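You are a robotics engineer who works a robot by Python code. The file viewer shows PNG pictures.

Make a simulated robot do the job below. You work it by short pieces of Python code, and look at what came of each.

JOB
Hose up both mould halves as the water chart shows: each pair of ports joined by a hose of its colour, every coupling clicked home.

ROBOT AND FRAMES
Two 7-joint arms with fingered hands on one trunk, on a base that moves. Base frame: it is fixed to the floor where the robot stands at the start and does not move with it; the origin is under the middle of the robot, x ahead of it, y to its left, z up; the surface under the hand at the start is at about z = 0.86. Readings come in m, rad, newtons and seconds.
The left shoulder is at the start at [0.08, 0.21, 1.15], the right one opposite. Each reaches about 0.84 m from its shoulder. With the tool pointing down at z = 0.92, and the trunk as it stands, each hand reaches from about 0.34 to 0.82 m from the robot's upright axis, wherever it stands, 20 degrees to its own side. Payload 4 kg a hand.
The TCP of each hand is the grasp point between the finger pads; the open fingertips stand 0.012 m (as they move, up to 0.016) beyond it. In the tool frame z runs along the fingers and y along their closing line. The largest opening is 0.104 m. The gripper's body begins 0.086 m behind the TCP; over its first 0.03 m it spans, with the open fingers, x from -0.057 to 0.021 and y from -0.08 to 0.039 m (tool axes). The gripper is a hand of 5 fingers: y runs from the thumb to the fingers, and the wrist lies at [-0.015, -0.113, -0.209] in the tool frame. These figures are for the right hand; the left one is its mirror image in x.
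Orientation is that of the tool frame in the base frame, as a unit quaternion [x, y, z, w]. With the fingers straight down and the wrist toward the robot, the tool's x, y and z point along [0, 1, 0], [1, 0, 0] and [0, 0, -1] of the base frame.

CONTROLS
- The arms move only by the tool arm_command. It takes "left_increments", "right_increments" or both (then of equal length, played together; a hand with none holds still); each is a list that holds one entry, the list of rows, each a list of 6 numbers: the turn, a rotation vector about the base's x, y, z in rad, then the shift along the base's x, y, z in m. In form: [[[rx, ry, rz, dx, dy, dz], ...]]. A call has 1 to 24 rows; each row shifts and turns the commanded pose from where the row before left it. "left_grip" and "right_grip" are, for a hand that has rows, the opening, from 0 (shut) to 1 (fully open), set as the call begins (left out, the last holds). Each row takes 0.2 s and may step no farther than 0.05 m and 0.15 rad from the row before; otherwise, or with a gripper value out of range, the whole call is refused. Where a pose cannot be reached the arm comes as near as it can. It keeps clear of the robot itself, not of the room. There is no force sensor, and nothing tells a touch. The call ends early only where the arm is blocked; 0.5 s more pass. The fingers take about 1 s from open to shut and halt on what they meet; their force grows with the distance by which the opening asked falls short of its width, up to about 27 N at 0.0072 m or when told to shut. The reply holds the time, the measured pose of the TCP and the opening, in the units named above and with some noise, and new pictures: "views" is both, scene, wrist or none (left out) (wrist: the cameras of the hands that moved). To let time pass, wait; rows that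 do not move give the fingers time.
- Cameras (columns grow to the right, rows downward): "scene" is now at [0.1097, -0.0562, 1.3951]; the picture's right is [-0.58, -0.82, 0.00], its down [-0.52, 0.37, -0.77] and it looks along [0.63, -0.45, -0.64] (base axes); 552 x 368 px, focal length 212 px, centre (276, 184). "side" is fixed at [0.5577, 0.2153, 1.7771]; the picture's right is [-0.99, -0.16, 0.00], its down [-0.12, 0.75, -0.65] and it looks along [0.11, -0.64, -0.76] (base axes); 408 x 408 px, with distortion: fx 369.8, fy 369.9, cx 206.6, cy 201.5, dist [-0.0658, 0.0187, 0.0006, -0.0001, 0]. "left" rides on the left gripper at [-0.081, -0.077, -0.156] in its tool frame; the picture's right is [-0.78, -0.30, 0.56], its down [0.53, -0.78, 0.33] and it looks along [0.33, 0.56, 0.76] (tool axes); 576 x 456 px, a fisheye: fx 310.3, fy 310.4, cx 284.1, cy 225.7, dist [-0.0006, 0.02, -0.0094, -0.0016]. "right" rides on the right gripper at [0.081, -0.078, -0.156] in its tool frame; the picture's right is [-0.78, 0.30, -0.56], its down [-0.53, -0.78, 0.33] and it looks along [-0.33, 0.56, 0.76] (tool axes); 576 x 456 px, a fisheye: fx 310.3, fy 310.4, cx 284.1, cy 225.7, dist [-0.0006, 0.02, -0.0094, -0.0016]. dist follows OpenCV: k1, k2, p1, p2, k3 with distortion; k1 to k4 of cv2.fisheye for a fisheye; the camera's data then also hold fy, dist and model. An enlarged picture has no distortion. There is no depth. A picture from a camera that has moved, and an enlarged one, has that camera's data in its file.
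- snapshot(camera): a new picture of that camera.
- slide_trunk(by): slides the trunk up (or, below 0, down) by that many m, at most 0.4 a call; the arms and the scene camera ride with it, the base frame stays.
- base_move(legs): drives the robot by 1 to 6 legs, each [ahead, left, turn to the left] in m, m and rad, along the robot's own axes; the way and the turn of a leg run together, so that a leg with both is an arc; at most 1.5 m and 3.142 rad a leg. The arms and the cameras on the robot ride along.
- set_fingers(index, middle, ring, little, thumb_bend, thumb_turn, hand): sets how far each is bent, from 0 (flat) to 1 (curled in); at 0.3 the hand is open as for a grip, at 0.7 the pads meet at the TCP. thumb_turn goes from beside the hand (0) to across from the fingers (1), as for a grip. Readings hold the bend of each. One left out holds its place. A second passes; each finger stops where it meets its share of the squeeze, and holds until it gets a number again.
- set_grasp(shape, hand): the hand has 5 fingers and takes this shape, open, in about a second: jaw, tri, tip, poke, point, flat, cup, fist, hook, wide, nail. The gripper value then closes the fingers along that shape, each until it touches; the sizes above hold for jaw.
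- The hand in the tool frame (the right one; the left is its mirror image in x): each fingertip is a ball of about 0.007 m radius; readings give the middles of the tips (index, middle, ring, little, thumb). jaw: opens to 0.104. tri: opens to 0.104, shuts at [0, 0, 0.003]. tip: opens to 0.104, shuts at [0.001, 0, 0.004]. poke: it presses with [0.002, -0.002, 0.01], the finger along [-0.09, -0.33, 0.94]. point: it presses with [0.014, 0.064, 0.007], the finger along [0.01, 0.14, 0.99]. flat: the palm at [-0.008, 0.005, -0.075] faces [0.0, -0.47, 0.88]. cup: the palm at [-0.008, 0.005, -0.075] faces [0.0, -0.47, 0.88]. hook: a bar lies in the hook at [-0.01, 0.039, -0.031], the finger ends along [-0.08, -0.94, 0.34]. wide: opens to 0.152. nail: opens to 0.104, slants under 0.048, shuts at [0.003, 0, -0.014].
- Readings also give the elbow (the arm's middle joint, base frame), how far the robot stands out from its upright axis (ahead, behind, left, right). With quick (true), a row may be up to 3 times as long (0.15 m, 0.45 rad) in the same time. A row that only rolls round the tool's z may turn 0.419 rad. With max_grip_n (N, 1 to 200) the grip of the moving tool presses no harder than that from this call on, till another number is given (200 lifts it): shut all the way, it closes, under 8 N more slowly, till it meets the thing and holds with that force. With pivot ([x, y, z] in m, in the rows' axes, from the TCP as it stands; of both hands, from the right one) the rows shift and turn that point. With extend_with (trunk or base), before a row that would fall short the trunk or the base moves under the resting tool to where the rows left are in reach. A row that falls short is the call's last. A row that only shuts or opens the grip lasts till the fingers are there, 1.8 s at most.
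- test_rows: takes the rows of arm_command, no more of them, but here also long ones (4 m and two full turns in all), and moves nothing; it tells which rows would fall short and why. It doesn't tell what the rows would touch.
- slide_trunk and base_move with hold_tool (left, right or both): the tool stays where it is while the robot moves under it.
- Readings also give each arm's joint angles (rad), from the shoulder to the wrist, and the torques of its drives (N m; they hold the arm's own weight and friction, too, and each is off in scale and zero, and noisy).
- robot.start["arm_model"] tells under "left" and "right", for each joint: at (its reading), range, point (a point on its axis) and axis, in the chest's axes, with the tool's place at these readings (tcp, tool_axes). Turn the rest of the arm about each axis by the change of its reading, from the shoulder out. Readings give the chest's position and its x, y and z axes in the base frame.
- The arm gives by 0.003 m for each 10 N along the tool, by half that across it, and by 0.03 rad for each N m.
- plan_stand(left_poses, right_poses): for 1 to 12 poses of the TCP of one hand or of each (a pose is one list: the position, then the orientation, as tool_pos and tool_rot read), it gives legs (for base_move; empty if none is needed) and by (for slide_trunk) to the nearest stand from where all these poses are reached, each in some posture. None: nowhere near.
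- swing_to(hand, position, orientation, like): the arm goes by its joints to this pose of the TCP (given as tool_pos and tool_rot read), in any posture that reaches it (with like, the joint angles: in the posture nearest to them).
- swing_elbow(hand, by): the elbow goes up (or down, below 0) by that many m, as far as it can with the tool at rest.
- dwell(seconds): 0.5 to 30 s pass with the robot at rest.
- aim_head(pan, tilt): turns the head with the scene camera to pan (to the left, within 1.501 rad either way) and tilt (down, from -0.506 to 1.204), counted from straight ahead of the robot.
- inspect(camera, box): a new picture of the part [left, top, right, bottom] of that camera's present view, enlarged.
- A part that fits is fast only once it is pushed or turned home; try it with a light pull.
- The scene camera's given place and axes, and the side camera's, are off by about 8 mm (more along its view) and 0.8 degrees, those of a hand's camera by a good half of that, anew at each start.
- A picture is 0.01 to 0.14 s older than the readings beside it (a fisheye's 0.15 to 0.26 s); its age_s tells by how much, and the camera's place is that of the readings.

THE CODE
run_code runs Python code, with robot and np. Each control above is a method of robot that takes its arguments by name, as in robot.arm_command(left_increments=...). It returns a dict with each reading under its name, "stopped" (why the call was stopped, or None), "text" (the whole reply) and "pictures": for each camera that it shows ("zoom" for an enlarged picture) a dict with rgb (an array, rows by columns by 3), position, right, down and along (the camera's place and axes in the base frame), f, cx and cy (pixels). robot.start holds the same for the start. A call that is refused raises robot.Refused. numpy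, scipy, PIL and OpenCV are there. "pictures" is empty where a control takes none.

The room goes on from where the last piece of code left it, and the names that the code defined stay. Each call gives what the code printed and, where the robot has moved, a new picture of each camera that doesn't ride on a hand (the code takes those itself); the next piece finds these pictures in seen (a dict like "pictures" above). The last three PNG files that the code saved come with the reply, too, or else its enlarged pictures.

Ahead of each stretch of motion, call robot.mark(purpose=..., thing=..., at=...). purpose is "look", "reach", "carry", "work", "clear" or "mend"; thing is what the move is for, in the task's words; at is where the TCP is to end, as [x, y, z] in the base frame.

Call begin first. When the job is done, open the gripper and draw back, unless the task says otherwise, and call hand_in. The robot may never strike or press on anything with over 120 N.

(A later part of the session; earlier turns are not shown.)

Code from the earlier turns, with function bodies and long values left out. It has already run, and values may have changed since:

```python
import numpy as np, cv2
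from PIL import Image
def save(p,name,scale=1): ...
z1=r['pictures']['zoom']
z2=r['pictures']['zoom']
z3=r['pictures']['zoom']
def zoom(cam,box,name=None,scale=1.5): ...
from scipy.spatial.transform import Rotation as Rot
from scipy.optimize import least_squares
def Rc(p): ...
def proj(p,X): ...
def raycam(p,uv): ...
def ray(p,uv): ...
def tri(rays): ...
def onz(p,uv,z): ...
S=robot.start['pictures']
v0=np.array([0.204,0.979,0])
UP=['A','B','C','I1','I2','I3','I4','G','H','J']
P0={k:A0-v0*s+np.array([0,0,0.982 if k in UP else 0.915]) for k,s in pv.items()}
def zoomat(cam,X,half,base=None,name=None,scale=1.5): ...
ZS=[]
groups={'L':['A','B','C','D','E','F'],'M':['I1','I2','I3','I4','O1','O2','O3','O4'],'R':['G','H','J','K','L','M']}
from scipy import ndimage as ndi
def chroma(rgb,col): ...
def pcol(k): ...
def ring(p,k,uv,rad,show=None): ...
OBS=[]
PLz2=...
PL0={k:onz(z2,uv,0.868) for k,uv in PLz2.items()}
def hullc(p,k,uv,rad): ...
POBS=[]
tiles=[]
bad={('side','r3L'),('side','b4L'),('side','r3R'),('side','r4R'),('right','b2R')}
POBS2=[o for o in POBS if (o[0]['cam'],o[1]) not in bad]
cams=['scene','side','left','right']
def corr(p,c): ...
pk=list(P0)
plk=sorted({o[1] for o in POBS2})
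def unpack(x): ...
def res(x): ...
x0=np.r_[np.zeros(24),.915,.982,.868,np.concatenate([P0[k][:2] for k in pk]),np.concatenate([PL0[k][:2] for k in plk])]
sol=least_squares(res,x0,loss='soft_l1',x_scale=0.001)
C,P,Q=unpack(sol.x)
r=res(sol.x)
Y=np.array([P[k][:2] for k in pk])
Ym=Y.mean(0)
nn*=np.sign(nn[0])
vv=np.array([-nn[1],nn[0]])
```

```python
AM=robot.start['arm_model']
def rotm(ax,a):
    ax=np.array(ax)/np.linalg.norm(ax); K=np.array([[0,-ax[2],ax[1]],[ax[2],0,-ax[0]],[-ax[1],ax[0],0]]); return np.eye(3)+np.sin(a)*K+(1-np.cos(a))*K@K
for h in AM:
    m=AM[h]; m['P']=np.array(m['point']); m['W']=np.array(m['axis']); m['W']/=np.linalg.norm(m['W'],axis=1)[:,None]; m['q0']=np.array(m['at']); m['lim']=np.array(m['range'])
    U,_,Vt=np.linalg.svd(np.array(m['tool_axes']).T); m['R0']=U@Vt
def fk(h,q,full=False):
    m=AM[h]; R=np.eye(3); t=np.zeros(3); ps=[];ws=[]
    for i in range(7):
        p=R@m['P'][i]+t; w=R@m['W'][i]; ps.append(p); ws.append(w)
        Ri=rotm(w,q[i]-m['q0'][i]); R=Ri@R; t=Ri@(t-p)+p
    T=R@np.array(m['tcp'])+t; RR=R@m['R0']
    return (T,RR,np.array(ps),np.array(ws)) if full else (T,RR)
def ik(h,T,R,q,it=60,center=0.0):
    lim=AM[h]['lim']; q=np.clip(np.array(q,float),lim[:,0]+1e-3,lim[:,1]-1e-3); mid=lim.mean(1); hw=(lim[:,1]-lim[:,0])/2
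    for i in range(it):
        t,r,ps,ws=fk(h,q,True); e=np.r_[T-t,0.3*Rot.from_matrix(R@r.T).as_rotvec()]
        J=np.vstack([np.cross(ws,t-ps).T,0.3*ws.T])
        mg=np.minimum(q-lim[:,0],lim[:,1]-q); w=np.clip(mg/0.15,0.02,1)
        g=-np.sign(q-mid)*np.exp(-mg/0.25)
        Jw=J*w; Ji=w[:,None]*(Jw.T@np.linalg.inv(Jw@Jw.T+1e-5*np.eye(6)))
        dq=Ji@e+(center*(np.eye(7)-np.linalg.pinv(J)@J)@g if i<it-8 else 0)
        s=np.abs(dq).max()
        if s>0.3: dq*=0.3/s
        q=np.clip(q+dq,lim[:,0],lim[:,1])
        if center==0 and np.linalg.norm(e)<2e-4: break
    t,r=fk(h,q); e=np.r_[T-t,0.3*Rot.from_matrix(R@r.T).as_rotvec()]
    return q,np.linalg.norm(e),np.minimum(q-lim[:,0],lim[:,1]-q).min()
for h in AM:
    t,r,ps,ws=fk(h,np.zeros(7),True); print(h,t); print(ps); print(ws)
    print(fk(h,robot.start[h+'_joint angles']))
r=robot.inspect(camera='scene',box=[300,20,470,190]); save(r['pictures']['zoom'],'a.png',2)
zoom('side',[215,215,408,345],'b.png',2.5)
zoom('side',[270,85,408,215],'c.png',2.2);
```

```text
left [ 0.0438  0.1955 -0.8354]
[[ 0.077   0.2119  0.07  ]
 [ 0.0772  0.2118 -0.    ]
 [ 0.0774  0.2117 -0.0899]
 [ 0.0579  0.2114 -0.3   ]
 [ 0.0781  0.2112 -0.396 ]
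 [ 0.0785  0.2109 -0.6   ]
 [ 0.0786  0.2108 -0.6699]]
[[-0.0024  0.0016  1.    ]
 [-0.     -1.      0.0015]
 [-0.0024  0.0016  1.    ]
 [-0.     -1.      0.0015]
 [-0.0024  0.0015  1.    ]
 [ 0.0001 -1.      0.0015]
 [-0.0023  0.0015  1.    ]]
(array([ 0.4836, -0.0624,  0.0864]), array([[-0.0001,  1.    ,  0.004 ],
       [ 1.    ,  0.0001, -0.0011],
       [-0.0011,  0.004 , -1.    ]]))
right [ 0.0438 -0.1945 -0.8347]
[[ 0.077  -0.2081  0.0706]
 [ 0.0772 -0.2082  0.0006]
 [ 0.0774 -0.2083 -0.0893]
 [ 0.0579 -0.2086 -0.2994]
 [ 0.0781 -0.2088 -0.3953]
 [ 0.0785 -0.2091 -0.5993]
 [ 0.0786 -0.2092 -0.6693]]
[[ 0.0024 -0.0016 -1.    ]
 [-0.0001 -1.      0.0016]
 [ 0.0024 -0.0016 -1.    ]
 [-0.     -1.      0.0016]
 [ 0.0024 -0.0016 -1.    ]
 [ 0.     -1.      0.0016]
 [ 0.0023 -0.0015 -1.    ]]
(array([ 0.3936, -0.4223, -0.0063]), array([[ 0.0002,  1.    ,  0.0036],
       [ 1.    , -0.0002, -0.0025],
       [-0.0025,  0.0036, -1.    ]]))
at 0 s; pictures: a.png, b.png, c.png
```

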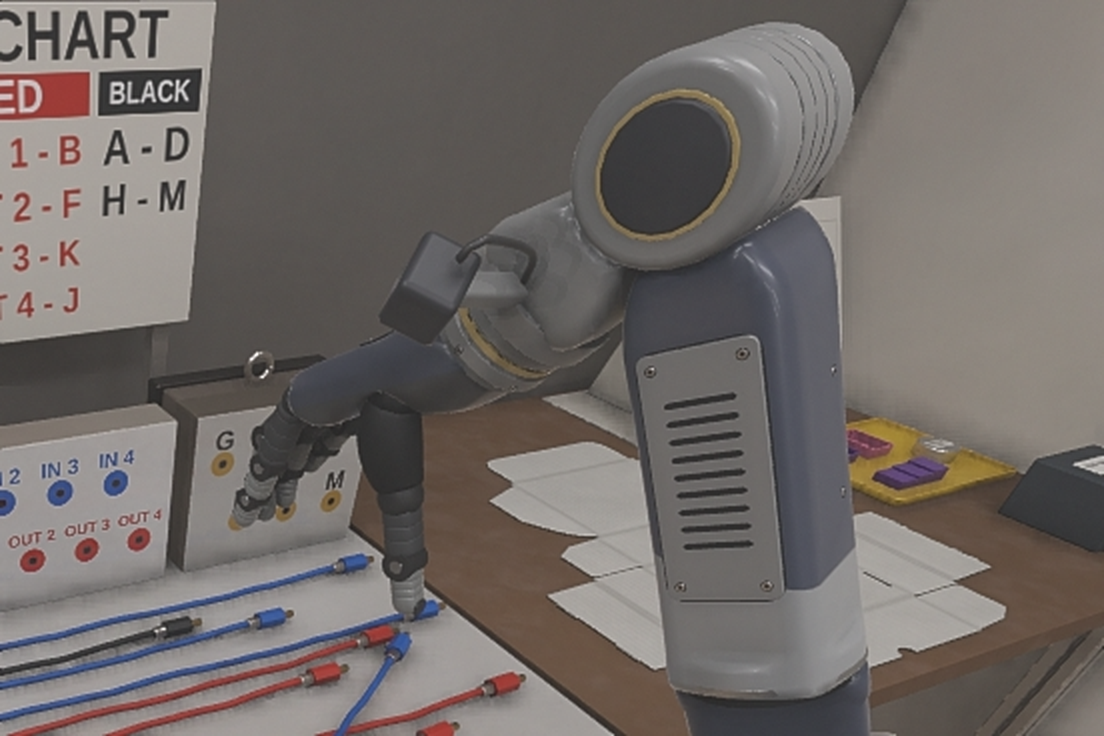

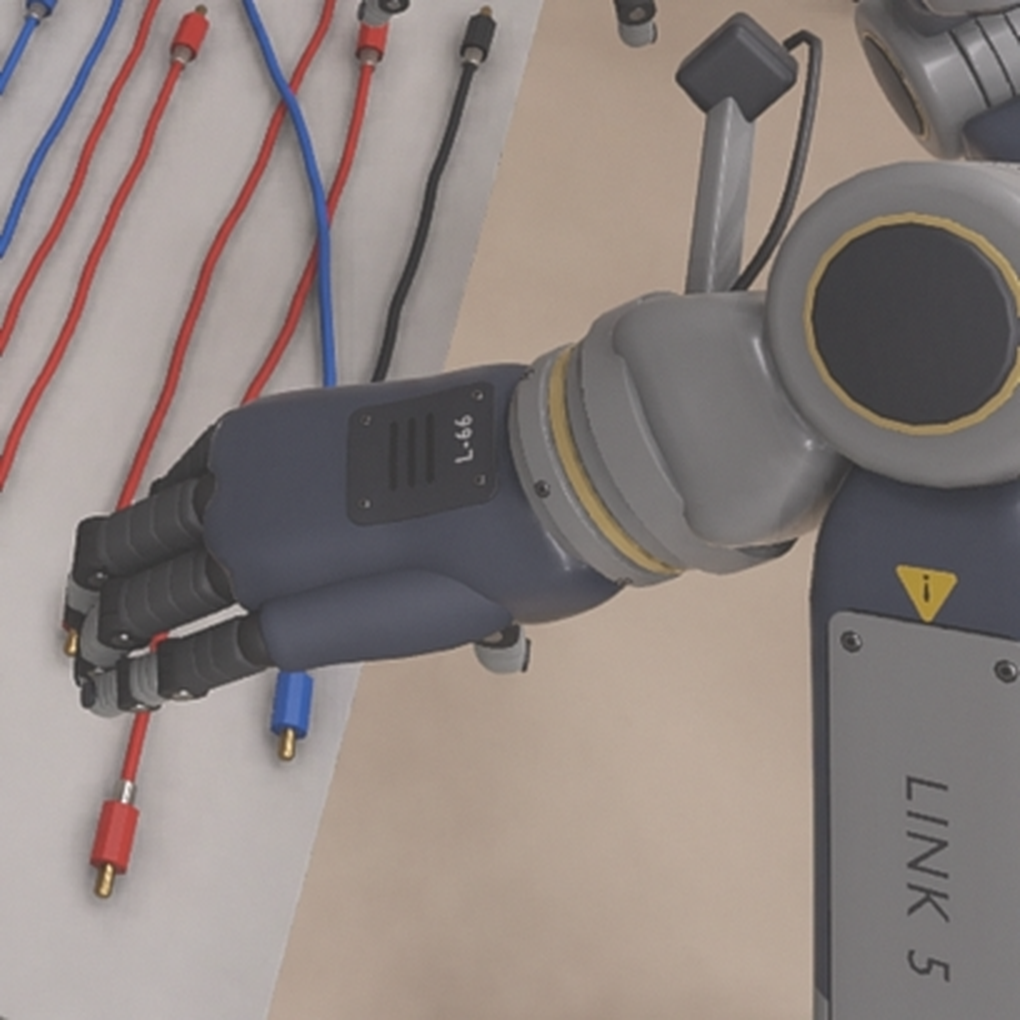

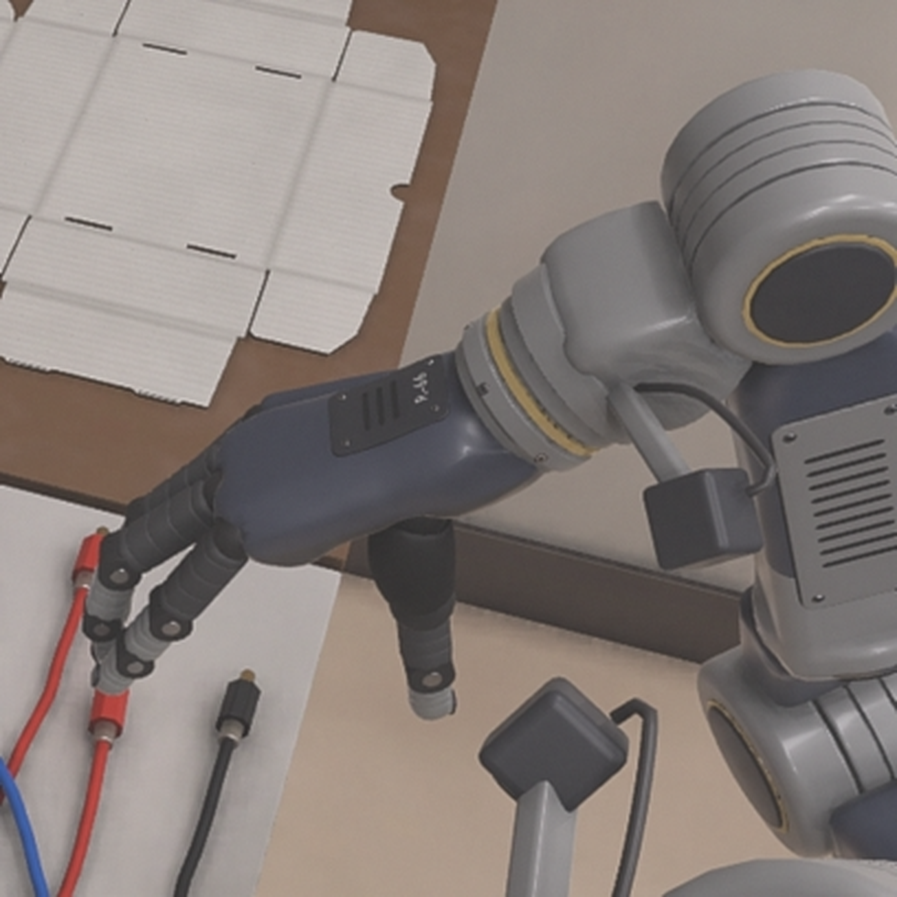

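```python
Ob=np.array([0.803,-0.496,0]); yawB=np.radians(-12.745)
U_=np.array([np.cos(yawB),np.sin(yawB),0]); V_=np.array([-np.sin(yawB),np.cos(yawB),0]); Z_=np.array([0,0,1.])
RB=np.array([U_,V_,Z_]).T
def toB(X): return (np.array(X)-Ob)@RB
def frB(x): return Ob+np.array(x)@RB.T
def cc(p,cam=None): return corr(p,C[cam or p['cam']])
for nm,uv in {'fl':(37,353),'fr':(551,170)}.items(): print(nm,toB(onz(cc(z2,'scene'),uv,0.86)))
sc=cc(S['scene'],'scene'); sd=cc(S['side'],'side'); lc=cc(S['left'],'left'); rc=cc(S['right'],'right')
print(toB(onz(sc,(407,197),0.86)),toB(onz(sc,(186,276),0.86)),toB(onz(rc,(543/1.6,714/1.6),0.86)))
print('robot',toB([0,0,0]))
zoom('scene',[160,190,430,368],'a.png',2)
zoom('left',[370,330,576,456],'b.png',1.5)
zoom('right',[0,170,300,456],'c.png',1.5);
```

```text
fl [-0.4337  0.3984  0.86  ]
fr [-0.4267 -0.3603  0.86  ]
[-0.4283 -0.3961  0.86  ] [-0.436   0.3972  0.86  ] [-0.4252 -0.3984  0.86  ]
robot [-0.8926  0.3066  0.    ]
at 0 s; pictures: a.png, b.png, c.png
```

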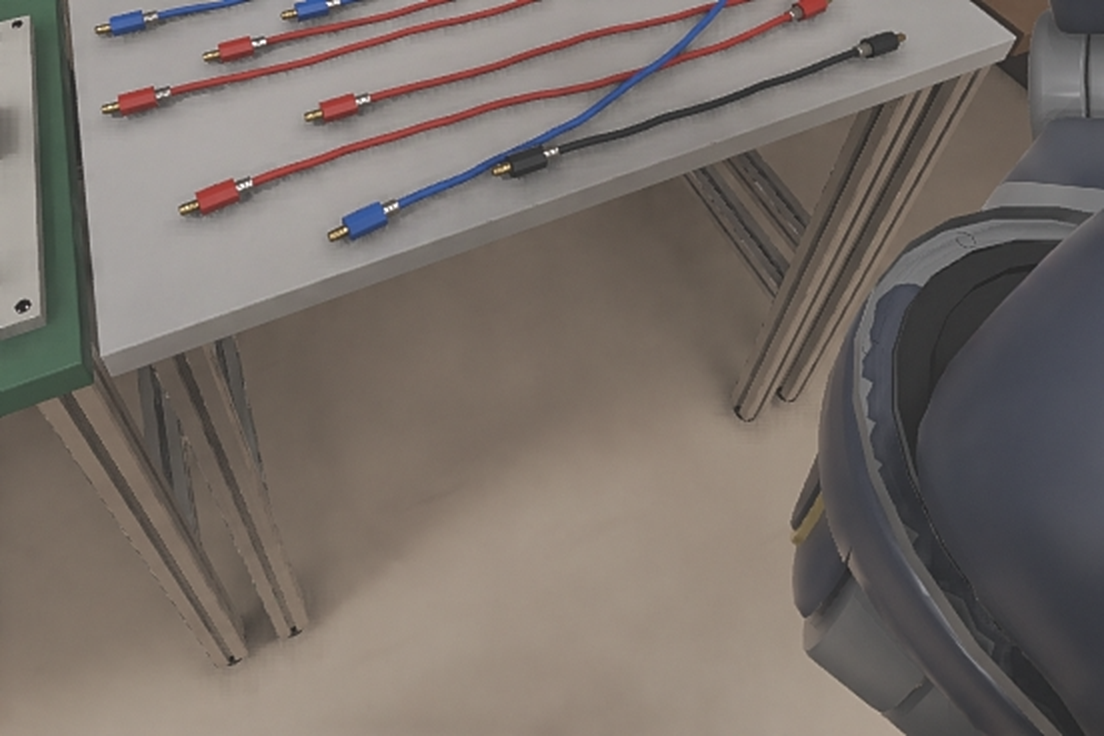

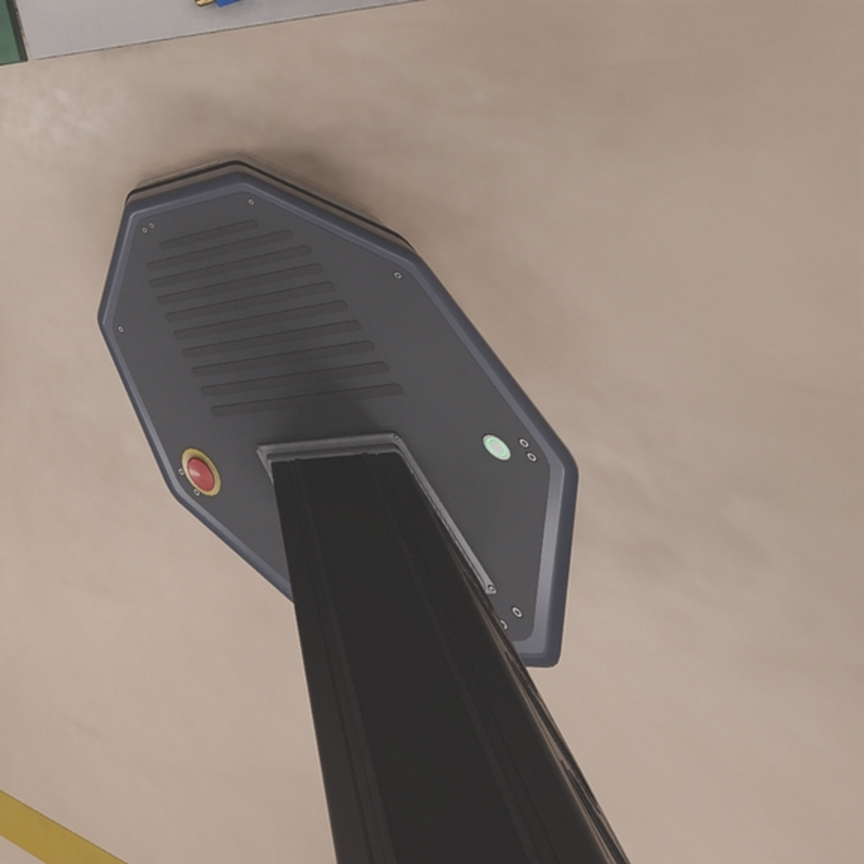

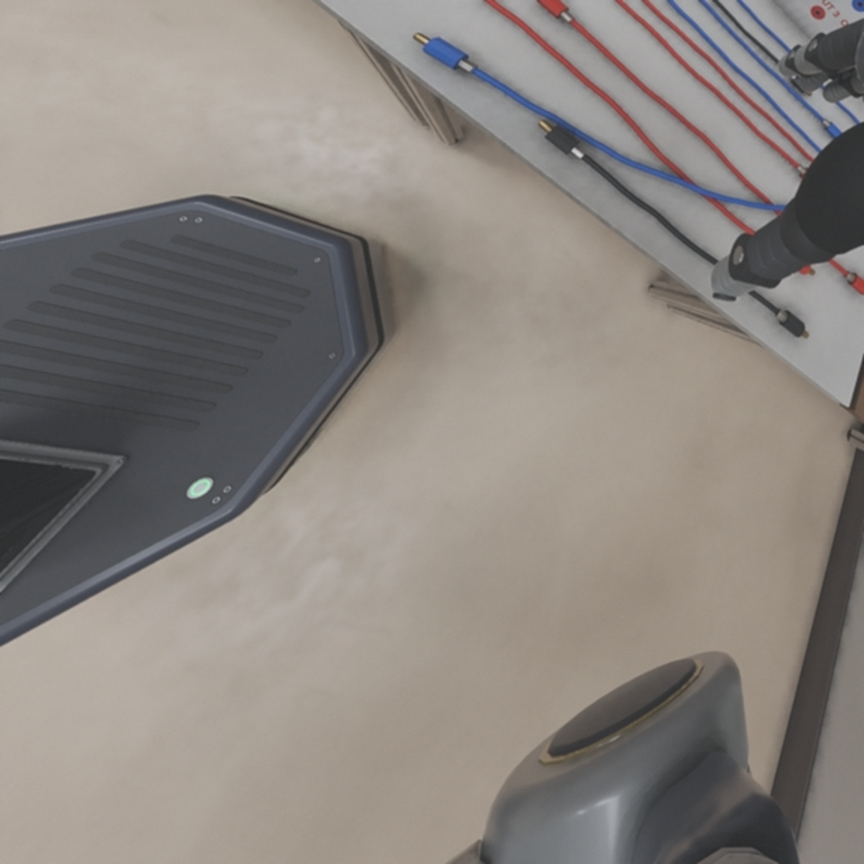

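```python
pa=zoom('scene',[160,190,430,368]); pb=zoom('left',[370,330,576,456]); pc=zoom('right',[0,170,300,456])
pa=cc(pa,'scene');pb=cc(pb,'left');pc=cc(pc,'right')
for uv in [(232,662),(295,634),(745,418),(787,399)]: print('leg',toB(onz(pa,np.array(uv)/2,0)))
for uv in [(855,452),(772,800)]: print('wall',toB(onz(pc,np.array(uv)/1.5,0)))
for uvl,uvr in [((130,200),(208,197)),((237,168),(352,237))]:
    print('base',tri([ray(pb,np.array(uvl)/1.5),ray(pc,np.array(uvr)/1.5)]))
print('col',tri([ray(pb,np.array((400,432))/1.5),ray(pc,np.array((126,457))/1.5)]))
def onu(p,uv,u=0):
    o,d=ray(p,uv); return toB(o+d*(u-toB(o)[0])/(d@U_))
pz=cc(z1,'scene')
for uv in [(76,277),(208,256),(220,252),(354,232),(362,229),(103,362),(229,334),(356,309)]: print('corner',onu(pz,uv))
print('eye',toB(tri([ray(pz,(136,234)),ray(cc(z3,'side'),(88,185))])[0]))
print('chart',toB(tri([ray(pz,(113,23)),ray(sd,(17,127))])[0]),toB(tri([ray(pz,(148,208)),ray(sd,(59,207))])[0]))
def toolR(h,a,t,opt,roll=0.):
    # a: nose direction (base frame), t: tilt, opt 'A' nose to little finger side, 'B' nose to index side; roll about a
    a=np.array(a,float); a/=np.linalg.norm(a); up=Z_-a*a[2]; up/=np.linalg.norm(up); up=rotm(a,roll)@up
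    z=a*np.sin(t)-up*np.cos(t); x=a*np.cos(t)+up*np.sin(t)
    if (opt=='A')==(h=='right'): x=-x
    return np.array([x,np.cross(z,x),z]).T
rng=np.random.default_rng(0)
def best_ik(h,Tc,Rc_,n=8,seeds=None):
    out=[]; lim=AM[h]['lim']
    for i in range(n):
        q0=seeds[i] if seeds is not None and i<len(seeds) else rng.uniform(lim[:,0],lim[:,1])*0.8
        q,e,mg=ik(h,Tc,Rc_,q0,it=50,center=0.3)
        if e<1e-3: out.append((mg,q))
    out.sort(key=lambda a:-a[0]); return out
for ub,zc in [(-0.68,1.2),(-0.68,1.3)]:
  print(ub,zc)
  for nm,pos,a in [('b1R',(-0.064,-0.346,0.875),-V_),('r2R',(-0.224,-0.2,0.875),-V_),('k2R',(-0.4,-0.27,0.875),-V_),('M',(-0.02,-0.347,0.92),U_),('O1',(-0.02,0.075,0.92),U_),('I1',(-0.02,0.105,0.99),U_)]:
    R=RB.T@toolR('right',a,np.radians(45),'A'); T=np.array(pos)-[ub,0,zc]
    o=best_ik('right',T,R)
    print(nm,[(round(m,2),np.round(q,1).tolist(),np.round(fk('right',q,True)[2][3]+[ub,0,zc],2).tolist()) for m,q in o[:1]])
```

```text
leg [-0.3913  0.4502  0.    ]
leg [-0.3928  0.3675  0.    ]
leg [-0.3861 -0.3572  0.    ]
leg [-0.3869 -0.4382  0.    ]
wall [-0.3939 -1.3639  0.    ]
wall [-1.0867 -1.3748  0.    ]
base (array([0.2528, 0.0987, 0.2338]), array([0.0038, 0.0038]))
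base (array([ 0.2567, -0.0938,  0.2101]), array([0.002, 0.002]))
col (array([-0.0429, -0.0894,  0.2649]), array([0.0003, 0.0003]))
corner [0.     0.3795 1.0401]
corner [0.     0.1618 1.0401]
corner [0.     0.1397 1.0441]
corner [-0.     -0.1277  1.0418]
corner [ 0.     -0.145   1.0454]
corner [0.     0.3839 0.864 ]
corner [0.     0.1414 0.8665]
corner [ 0.     -0.1481  0.8609]
eye [0.0684 0.2687 1.0713]
chart [0.1549 0.2384 1.3539] [0.1638 0.2334 1.0805]
-0.68 1.2
b1R [(np.float64(0.92), [-0.7, 1.1, 1.6, 1.3, -1.4, -0.4, -0.8], [-0.4, -0.02, 1.08])]
r2R [(np.float64(0.46), [-1.4, 1.4, 2.1, 1.8, -2.1, -0.3, -0.1], [-0.57, 0.09, 1.15])]
k2R [(np.float64(0.25), [-0.2, -0.6, -0.3, 2.3, -1.1, -1.4, 0.2], [-0.78, -0.25, 0.96])]
M [(np.float64(0.78), [0.8, 1.0, -0.8, 0.9, -1.6, 1.2, 0.9], [-0.45, -0.4, 1.03])]
O1 [(np.float64(1.06), [0.1, 1.0, -1.0, 1.1, 0.9, -0.7, -1.1], [-0.36, -0.25, 1.03])]
I1 [(np.float64(0.5), [0.1, 1.7, -1.9, 1.1, 1.5, -0.3, -0.6], [-0.31, -0.25, 1.24])]
-0.68 1.3
b1R [(np.float64(1.0), [-0.4, 0.6, 0.7, 1.0, -1.1, -0.7, -0.1], [-0.47, -0.14, 1.04])]
r2R [(np.float64(0.68), [-0.7, 0.1, 0.2, 1.5, -0.9, -1.3, 0.3], [-0.6, -0.2, 1.0])]
k2R [(np.float64(0.56), [-0.5, -0.6, -0.1, 2.0, -1.0, -1.3, 0.5], [-0.76, -0.29, 1.06])]
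M [(np.float64(0.6), [0.8, 1.0, -1.2, 0.6, -1.1, 1.0, 0.6], [-0.45, -0.41, 1.14])]
O1 [(np.float64(0.84), [0.1, 0.9, -1.2, 0.9, 1.0, -0.4, -1.2], [-0.37, -0.25, 1.12])]
I1 [(np.float64(0.94), [0.0, 1.0, -1.1, 1.0, 0.9, -0.6, -1.0], [-0.35, -0.24, 1.14])]
at 0 s; pictures: 075_zoom.png, 076_zoom.png, 077_zoom.png
```

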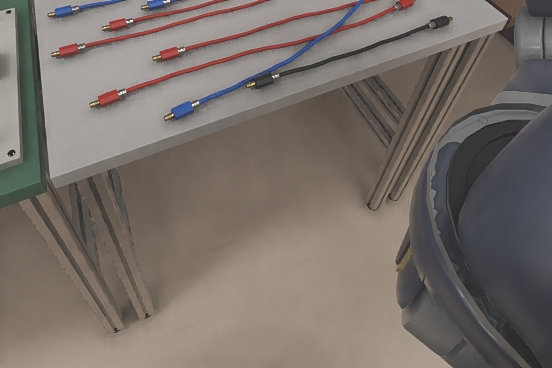

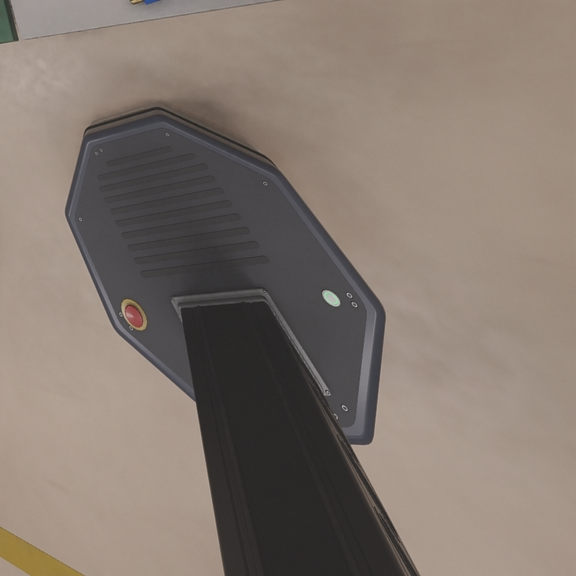

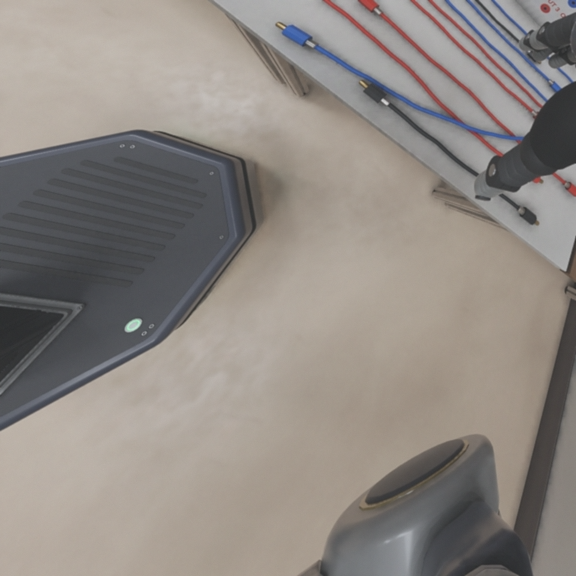

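```python
ST=dict(robot.start)
def upd(r):
    global ST
    ST={**ST,**{k:v for k,v in r.items() if k!='pictures'}}
    if r.get('stopped'): print('STOPPED',r['stopped'])
    return r
robot.mark(purpose='reach',thing='hose couplings',at=[0.40,-0.426,1.14])
r=upd(robot.set_grasp(shape='tip',hand='right')); print(r['text'])
zoom('scene',[300,60,400,170],'a.png',1.8)
zoom('side',[275,125,355,205],'b.png',2)
r=robot.snapshot(camera='right'); save(r['pictures']['right'],'c.png',1.5)
```

```text
time_s: 0.9
left_tool_pos: [0.4883, -0.0665, 1.2336]
left_tool_rot: [0.707, 0.707, -0.001, -0.002]
left_grip_width: 0.1035
left_shape: jaw
left_bend: [0.3, 0.3, 0.3, 0.3, 0.3, 0.97]
left_fingertips: [[-0.0062, 0.058, 0.0027], [0.0112, 0.0585, 0.0033], [0.0284, 0.0595, -0.0002], [0.0421, 0.0574, -0.0194], [0.0002, -0.0591, 0.0025]]
left_joint angles: [-0.14, 1.984, -1.002, 1.103, 1.026, -2.016, 1.031]
left_joint torques: [-0.69, 14.08, 1.87, -1.3, -0.61, 0.38, -0.1]
left_elbow: [0.3593, 0.1897, 1.2623]
right_tool_pos: [0.3997, -0.4257, 1.1402]
right_tool_rot: [0.707, 0.707, 0.0, -0.002]
right_grip_width: 0.1033
right_shape: tip
right_bend: [0.31, 0.9, 0.92, 0.92, 0.3, 0.97]
right_fingertips: [[0.0001, 0.0584, 0.0031], [-0.0085, -0.0044, -0.0421], [-0.0251, -0.0076, -0.0513], [-0.0362, -0.0094, -0.0554], [0.0002, -0.0592, 0.0025]]
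right_joint angles: [1.288, 1.414, -0.496, 1.698, 1.304, -2.014, 0.136]
right_joint torques: [-0.29, 11.47, 3.39, 0.45, -0.19, 0.86, -0.01]
right_elbow: [0.1506, -0.4951, 1.0836]
trunk travel left (down, up): [-0.525, 0.315]
robot x, y, heading: [0.0017, -0.0004, -0.002]
stands out: [0.565, 0.27, 0.281, 0.558]
chest position: [0.0015, -0.003, 1.1503]
chest axes: [[1.0, 0.0, -0.0024], [0.0, 1.0, 0.0016], [0.0024, -0.0016, 1.0]]
head pan, tilt: [-0.616, 0.688]
at 1 s; pictures: scene, side, a.png, b.png, c.png
```

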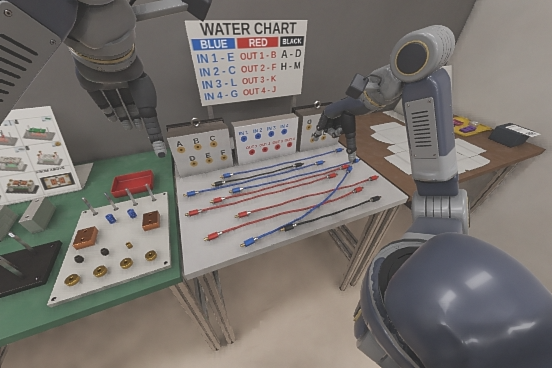

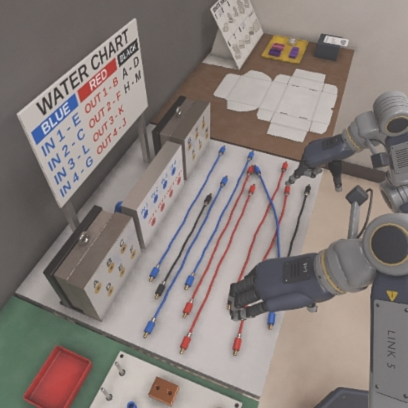

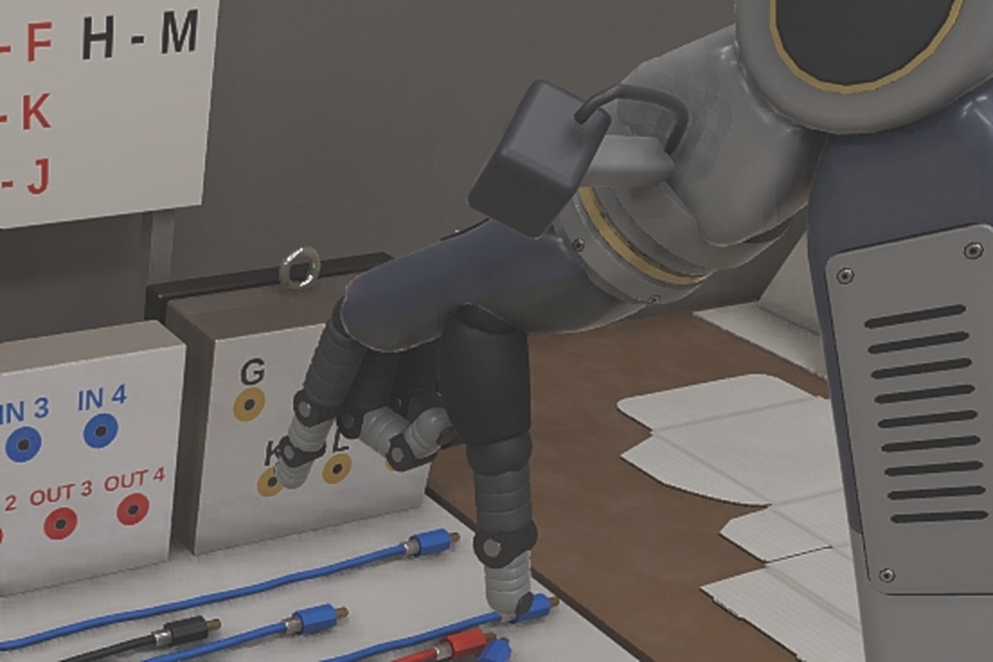

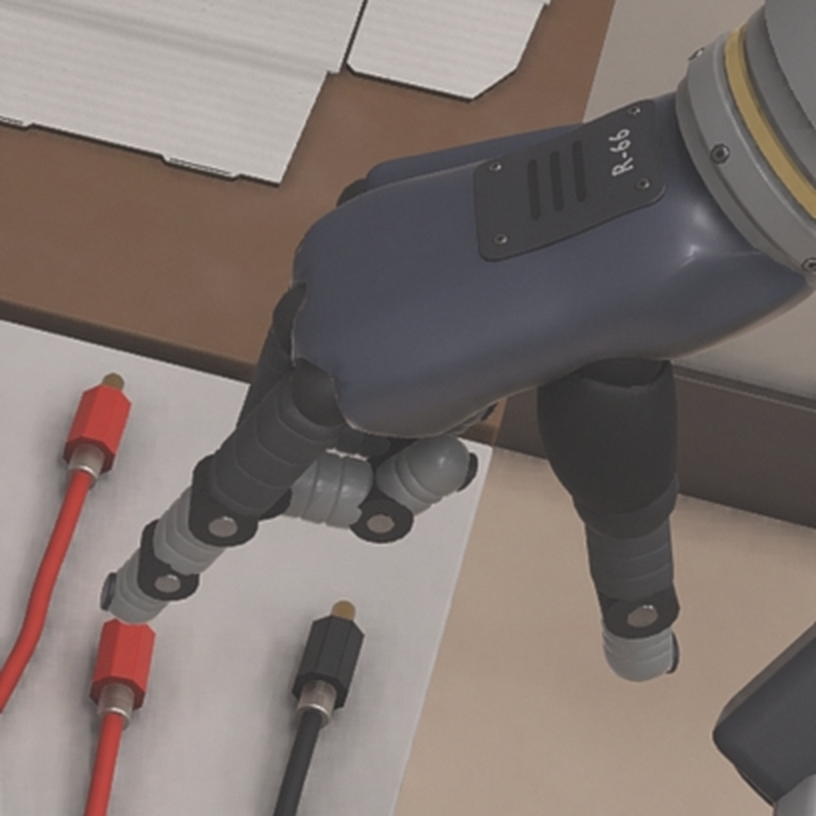

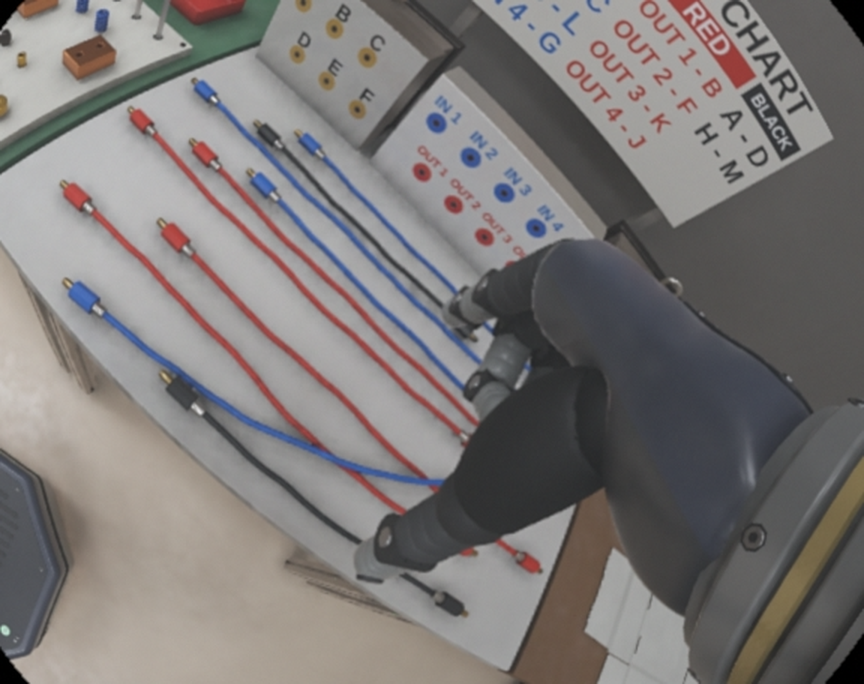

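```python
# keep hand-geometry pictures from this stand for later
HZ={'scene':cc(zoom('scene',[300,60,400,170]),'scene'),'side':cc(zoom('side',[275,125,355,205]),'side'),'T':np.array(ST['right_tool_pos']),'R':Rot.from_quat(ST['right_tool_rot']).as_matrix()}
for nm,a,b in [('iPIP',(304,410),(222,527)),('iDIP',(286,452),(167,583)),('mDIP',(397,456),(380,524)),('tIP',(491,547),(641,615)),('itip',(290,473),(135,594)),('ttip',(508,598),(638,653))]:
    X,e=tri([ray(HZ['scene'],np.array(a)/1.8),ray(HZ['side'],np.array(b)/2)]); print(nm,(X-HZ['T'])@HZ['R'],e)
print(ST['right_tool_rot'],type(ST['right_tool_rot']))
def leg_to(u,v,dyaw=0.):
    x,y,th=ST['robot x, y, heading']; g=frB([u,v,0]); d=np.array([g[0]-x,g[1]-y]); d=np.array([[np.cos(th),np.sin(th)],[-np.sin(th),np.cos(th)]])@d
    a=yawB+dyaw-th
    Vm=np.eye(2) if abs(a)<1e-4 else np.array([[np.sin(a),-(1-np.cos(a))],[1-np.cos(a),np.sin(a)]])/a
    l=np.linalg.solve(Vm,d); return [float(l[0]),float(l[1]),float(a)]
robot.mark(purpose='reach',thing='blue hose',at=frB([-0.065,-0.346,0.875]).tolist())
upd(robot.set_grasp(shape='tip',hand='left'))
lg=leg_to(-0.69,0.0); print(lg)
upd(robot.base_move(legs=[lg]))
upd(robot.slide_trunk(by=0.13,hold_tool='both'))
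r=upd(robot.aim_head(pan=0.0,tilt=0.85)); print(r['text'])
print(toB(np.r_[ST['robot x, y, heading'][:2],0]))
```

```text
iPIP [ 0.0175  0.0478 -0.0389] [0.0006 0.0006]
iDIP [ 0.0149  0.0565 -0.016 ] [0.0007 0.0007]
mDIP [ 0.0017  0.0099 -0.0302] [0.0005 0.0005]
tIP [ 0.015  -0.0502 -0.0233] [0.0004 0.0004]
itip [ 0.005   0.0616 -0.001 ] [0.0008 0.0008]
ttip [ 0.0046 -0.0563 -0.0005] [0.0002 0.0002]
[0.707, 0.707, 0.0, -0.002] <class 'list'>
[0.16628333504916995, -0.32751250695703593, -0.22044221316667728]
time_s: 8.7
left_tool_pos: [0.5904, -0.5122, 1.2338]
left_tool_rot: [0.782, 0.623, -0.001, -0.001]
left_grip_width: 0.1038
left_shape: tip
left_bend: [0.3, 0.93, 0.95, 0.96, 0.3, 0.97]
left_fingertips: [[-0.0002, 0.0576, 0.0022], [0.0093, -0.0042, -0.0473], [0.0255, -0.0064, -0.0552], [0.037, -0.0095, -0.0615], [0.0003, -0.0601, 0.0023]]
left_joint angles: [-0.035, 1.696, -1.105, 1.436, 0.951, -1.918, 1.232]
left_joint torques: [-0.64, 14.18, 2.61, -0.92, -0.61, 0.17, -0.1]
left_elbow: [0.5497, -0.2102, 1.3082]
right_tool_pos: [0.4245, -0.8423, 1.1403]
right_tool_rot: [0.782, 0.624, 0.0, -0.001]
right_grip_width: 0.104
right_shape: tip
right_bend: [0.3, 0.93, 0.95, 0.96, 0.3, 0.97]
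right_fingertips: [[0.0, 0.059, 0.0017], [-0.0087, -0.0045, -0.047], [-0.025, -0.0069, -0.0553], [-0.0367, -0.009, -0.0623], [-0.0002, -0.0601, 0.0014]]
right_joint angles: [1.407, 1.011, -0.686, 1.906, 1.093, -1.841, -0.01]
right_joint torques: [-0.18, 10.0, 3.21, 1.88, -0.02, 0.9, 0.02]
right_elbow: [0.1365, -0.8033, 1.1063]
trunk travel left (down, up): [-0.655, 0.185]
robot x, y, heading: [0.1275, -0.3397, -0.228]
stands out: [0.557, 0.27, 0.279, 0.527]
chest position: [0.1318, -0.3414, 1.28]
chest axes: [[0.9752, -0.2212, -0.0024], [0.2213, 0.9752, 0.0015], [0.002, -0.0019, 1.0]]
head pan, tilt: [0.0, 0.85]
[-0.6933  0.0034  0.    ]
at 9 s; pictures: scene, side, 083_zoom.png, 084_zoom.png
```

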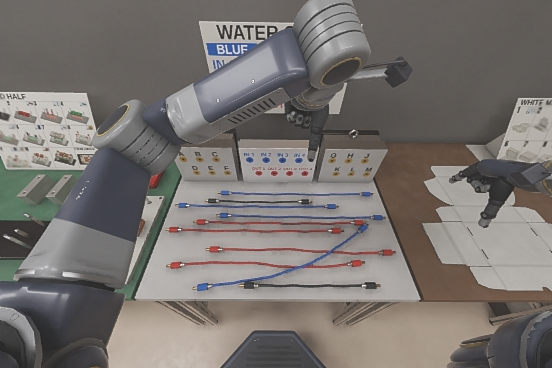

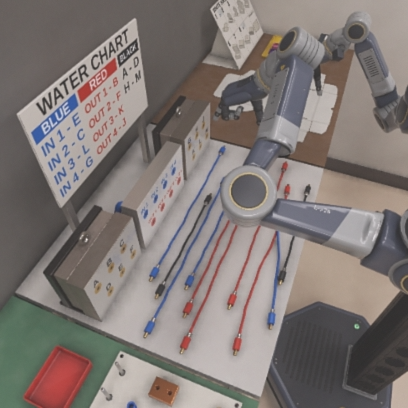

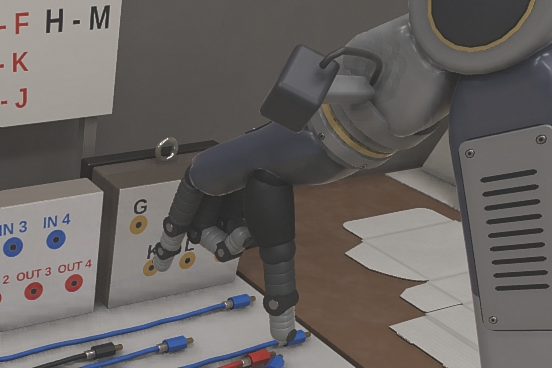

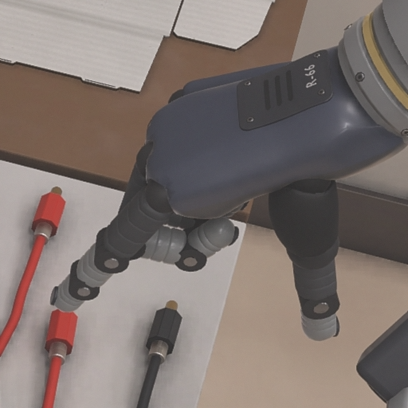

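```python
def tiny(): Image.new('RGB',(8,8)).save('t.png')
PV={'A':.347,'B':.287,'C':.227,'D':.317,'E':.257,'F':.197,'I1':.105,'I2':.045,'I3':-.015,'I4':-.075,'O1':.075,'O2':.015,'O3':-.045,'O4':-.105,'G':-.197,'H':-.257,'J':-.317,'K':-.227,'L':-.287,'M':-.347}
def PB(k): return np.array([0,PV[k],0.985 if k in UP else 0.915])
def snap(cam):
    r=robot.snapshot(camera=cam); p=r['pictures'][cam]; p['cam']=cam; return p
def zoomat(b,X,half,name=None,scale=1.5):
    cam=b['cam']; uv=proj(cc(b),X)[0]; H,W=b['rgb'].shape[:2]
    hx=half; hy=half*(H/W if cam=='scene' else 1)
    cx=np.clip(uv[0],hx,W-hx); cy=np.clip(uv[1],hy,H-hy)
    p=zoom(cam,np.round([cx-hx,cy-hy,cx+hx,cy+hy]),name,scale); p['cam']=cam; return p
def inview(b,X,m=6):
    q=cc(b); c=(np.array(X)-q['position'])@Rc(q); uv=proj(q,X)[0]; H,W=b['rgb'].shape[:2]
    return c[2]>0.3*np.linalg.norm(c) and m<uv[0]<W-m and m<uv[1]<H-m
def ringshot(cam,tol=1.0):
    b=snap(cam); obs=[]; ims=[]
    for g,ks in groups.items():
        ks=[k for k in ks if inview(b,frB(PB(k)))]
        if not ks: continue
        uv=proj(cc(b),[frB(PB(k)) for k in ks]); X=np.mean([frB(PB(k)) for k in ks],0)
        ext=np.abs(uv-proj(cc(b),X)[0]).max(0); d=np.linalg.norm(X-b['position'])
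        half=max(ext[0],ext[1]*(1.5 if cam=='scene' else 1))+b['f']*0.028/d
        p=zoomat(b,X,min(max(half,30),180)); q=cc(p); im=p['rgb'].copy()
        for k in ks:
            X=frB(PB(k)); uv=proj(q,X)[0]; H,W=p['rgb'].shape[:2]
            if not(8<uv[0]<W-8 and 8<uv[1]<H-8): continue
            rad=np.max([np.linalg.norm(proj(q,X+0.0135*(np.cos(a)*V_+np.sin(a)*Z_))[0]-uv) for a in np.arange(0,3.2,.2)])
            r=ring(p,k,uv,rad)
            if r and r[0]<tol*rad and r[2]<0.018 and 0.88<max(r[3:])/rad<1.1:
                obs.append(({a:c for a,c in p.items() if a!='rgb'},k,r[1])); cv2.circle(im,tuple(int(t) for t in r[1]),3,(0,255,0),-1)
        ims.append(im)
    return {'cam':cam,'pose':{a:c for a,c in b.items() if a!='rgb'},'obs':obs,'ims':ims,'b':b}
SH=[]
for cam in cams:
    o=[(({a:c for a,c in p.items() if a!='rgb'}),k,uv) for p,k,uv in OBS if p['cam']==cam]
    SH.append({'cam':cam,'pose':S[cam],'obs':o,'pl':[(({a:c for a,c in p.items() if a!='rgb'}),k,uv) for p,k,uv in POBS2 if p['cam']==cam]})
for cam in ['scene','left','right']:
    s=ringshot(cam); SH.append(s); print(cam,[k for _,k,_ in s['obs']])
    if cam!='scene': save(s['b'],cam+'.png',1.4)
    print([np.round(p['position'],4) for p,_,_ in s['obs']][::5],s['pose']['position'])
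zoom('scene',[150,165,410,310],'a.png',2.2);
```

```text
scene ['A', 'B', 'C', 'D', 'E', 'F', 'I1', 'I2', 'I3', 'I4', 'O1', 'O2', 'O3', 'O4', 'G', 'H', 'J', 'K', 'L', 'M']
[array([ 0.2448, -0.3668,  1.5096]), array([ 0.2448, -0.3668,  1.5096]), array([ 0.2448, -0.3668,  1.5096]), array([ 0.2448, -0.3668,  1.5096])] [ 0.2448 -0.3668  1.5096]
left ['I1', 'I2', 'I3', 'I4', 'O1', 'O2', 'O3', 'O4', 'G', 'H', 'J', 'K', 'L', 'M']
[array([ 0.4978, -0.574 ,  1.3887]), array([ 0.4978, -0.574 ,  1.3887]), array([ 0.4978, -0.574 ,  1.3887])] [ 0.4978 -0.574   1.3887]
right ['I4', 'O1', 'O2', 'O3', 'O4', 'G', 'H', 'J', 'K', 'L', 'M']
[array([ 0.3681, -0.7475,  1.2956]), array([ 0.3681, -0.7475,  1.2956]), array([ 0.3681, -0.7475,  1.2956])] [ 0.3681 -0.7475  1.2956]
at 9 s; pictures: left.png, right.png, a.png
```

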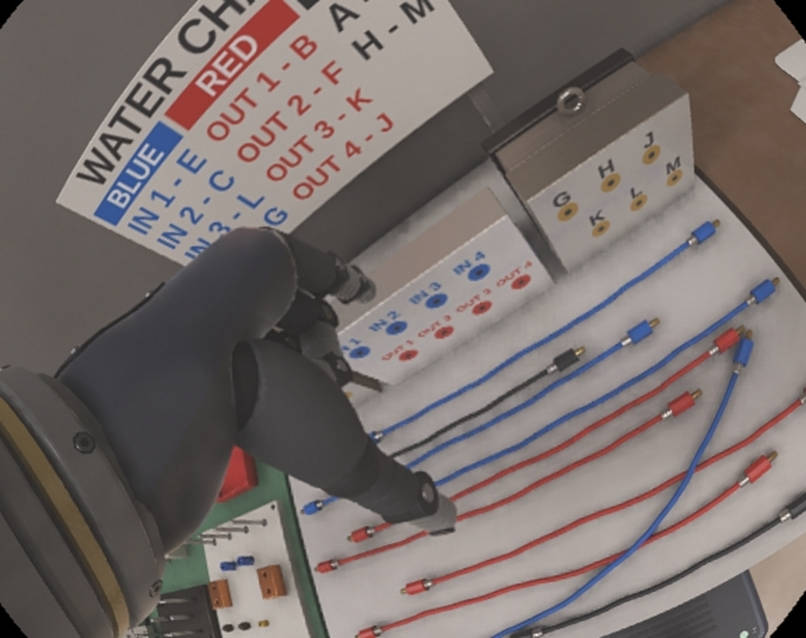

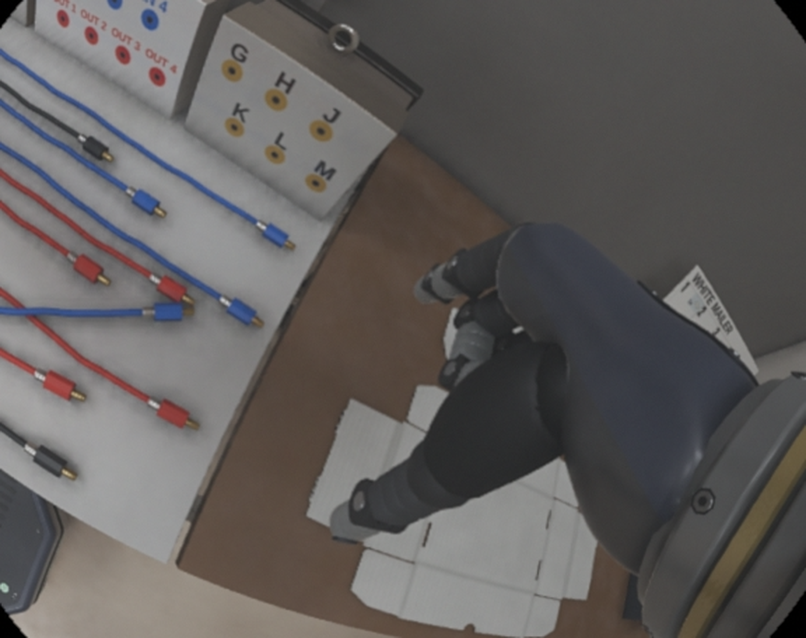

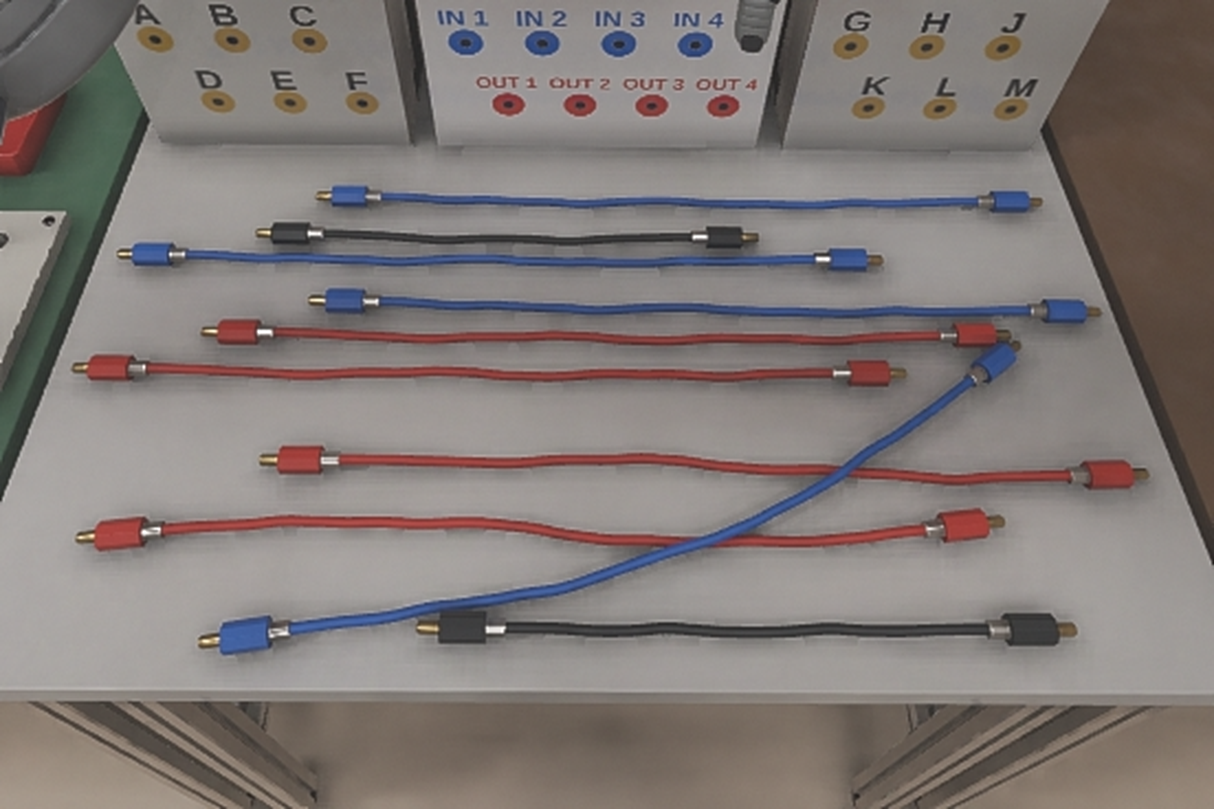

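```python
def strip(p): return {a:c for a,c in p.items() if a!='rgb'}
for s in SH[4:]:
    s['pl']=[]; b=s['b']
    lst={'scene':['b1L','b2L','b3L','r1L','r2L','r3L','r4L','b4L','b1R','b2R','r2R','r3R','r4R'],'left':['b1R','b2R','r2R','r4R','r3L','r2L'],'right':['b1R','b2R','r2R','r3R','r4R']}[s['cam']]
    for k in lst:
        X=Q[k]; p=zoomat(b,X,24 if s['cam']=='scene' else 32); q=cc(p)
        uv=proj(q,X)[0]; rad=np.linalg.norm(proj(q,X+0.01*p['down'])[0]-uv); r=hullc(p,k,uv,rad)
        if r is not None: s['pl'].append((strip(p),k,r[0]))
def BA(SH,verbose=True):
    global C,Ob,yawB,U_,V_,RB,DZ,Q,GAP
    def unp(x):
        Cc={c:x[6*i:6*i+6] for i,c in enumerate(cams)}
        o=np.array([x[24],x[25],x[26]]); yw=x[27]; gap=x[28]; zp=x[29]
        R=rotm(Z_,yw)
        Pp={k:o+R@(PB(k)+[0,gap*np.sign(PV[k])*(abs(PV[k])>.15),0]) for k in PV}
        Qq={k:np.r_[x[30+2*i:32+2*i],zp] for i,k in enumerate(plk)}
        return Cc,Pp,Qq
    def rs(x,sep=False):
        Cc,Pp,Qq=unp(x); out=[]
        for s in SH:
            r=[]; q0=corr(s['pose'],Cc[s['cam']]); R=Rc(q0)
            for lst,D,sg in((s['obs'],Pp,0.5),(s.get('pl',[]),Qq,1.5)):
                if not lst: continue
                c=(np.array([D[k] for _,k,_ in lst])-q0['position'])@R
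                K=np.array([[p['f'],p['cx'],p['cy']] for p,_,_ in lst]); uv=np.array([u for _,_,u in lst])
                r.append(((c[:,:2]/c[:,2:]*K[:,:1]+K[:,1:]-uv)/sg).ravel())
            out.append(np.concatenate(r))
        if sep: return out
        for c in cams:
            s=1 if c in('scene','side') else .55
            out.append(Cc[c]/(s*np.array([.006,.006,.009,.009,.009,.009])))
        return np.concatenate(out)
    x0=np.r_[np.concatenate([C[c] for c in cams]),Ob,yawB,0,0.87,np.concatenate([Q[k][:2] for k in plk])]
    sol=least_squares(rs,x0,loss='soft_l1',x_scale=0.001); x=sol.x
    C,Pp,Q=unp(x); Ob=x[24:27].copy(); yawB=x[27]; GAP=x[28]
    U_=np.array([np.cos(yawB),np.sin(yawB),0]); V_=np.array([-np.sin(yawB),np.cos(yawB),0]); RB=np.array([U_,V_,Z_]).T
    if verbose:
        sd=np.sqrt(np.diag(np.linalg.inv(sol.jac.T@sol.jac)))
        print('rms',[(s['cam'],round(float(np.sqrt(np.mean(r**2))),2)) for s,r in zip(SH,rs(x,True))])
        for c in cams: print(c,C[c])
        print('Ob',Ob,'yaw',np.degrees(yawB),'gap',GAP,'plug z',x[29],'sd',sd[24:30])
BA(SH); tiny()
```

```text
rms [('scene', 0.96), ('side', 0.96), ('left', 0.65), ('right', 0.62), ('scene', 0.61), ('left', 1.13), ('right', 1.2)]
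scene [-0.0137 -0.0069 -0.0107 -0.011   0.0098 -0.0112]
side [ 0.0043 -0.009  -0.0011  0.0009  0.0018  0.0031]
left [-0.0028  0.0008 -0.0042 -0.006  -0.0043 -0.0052]
right [-0.0021 -0.0025  0.0007 -0.0055  0.0003  0.0049]
Ob [ 0.798  -0.4935  0.0045] yaw -12.697600950727445 gap -0.00022562193130774342 plug z 0.8769124999599318 sd [0.0005 0.0009 0.0025 0.0005 0.0001 0.0025]
at 9 s; pictures: t.png
```

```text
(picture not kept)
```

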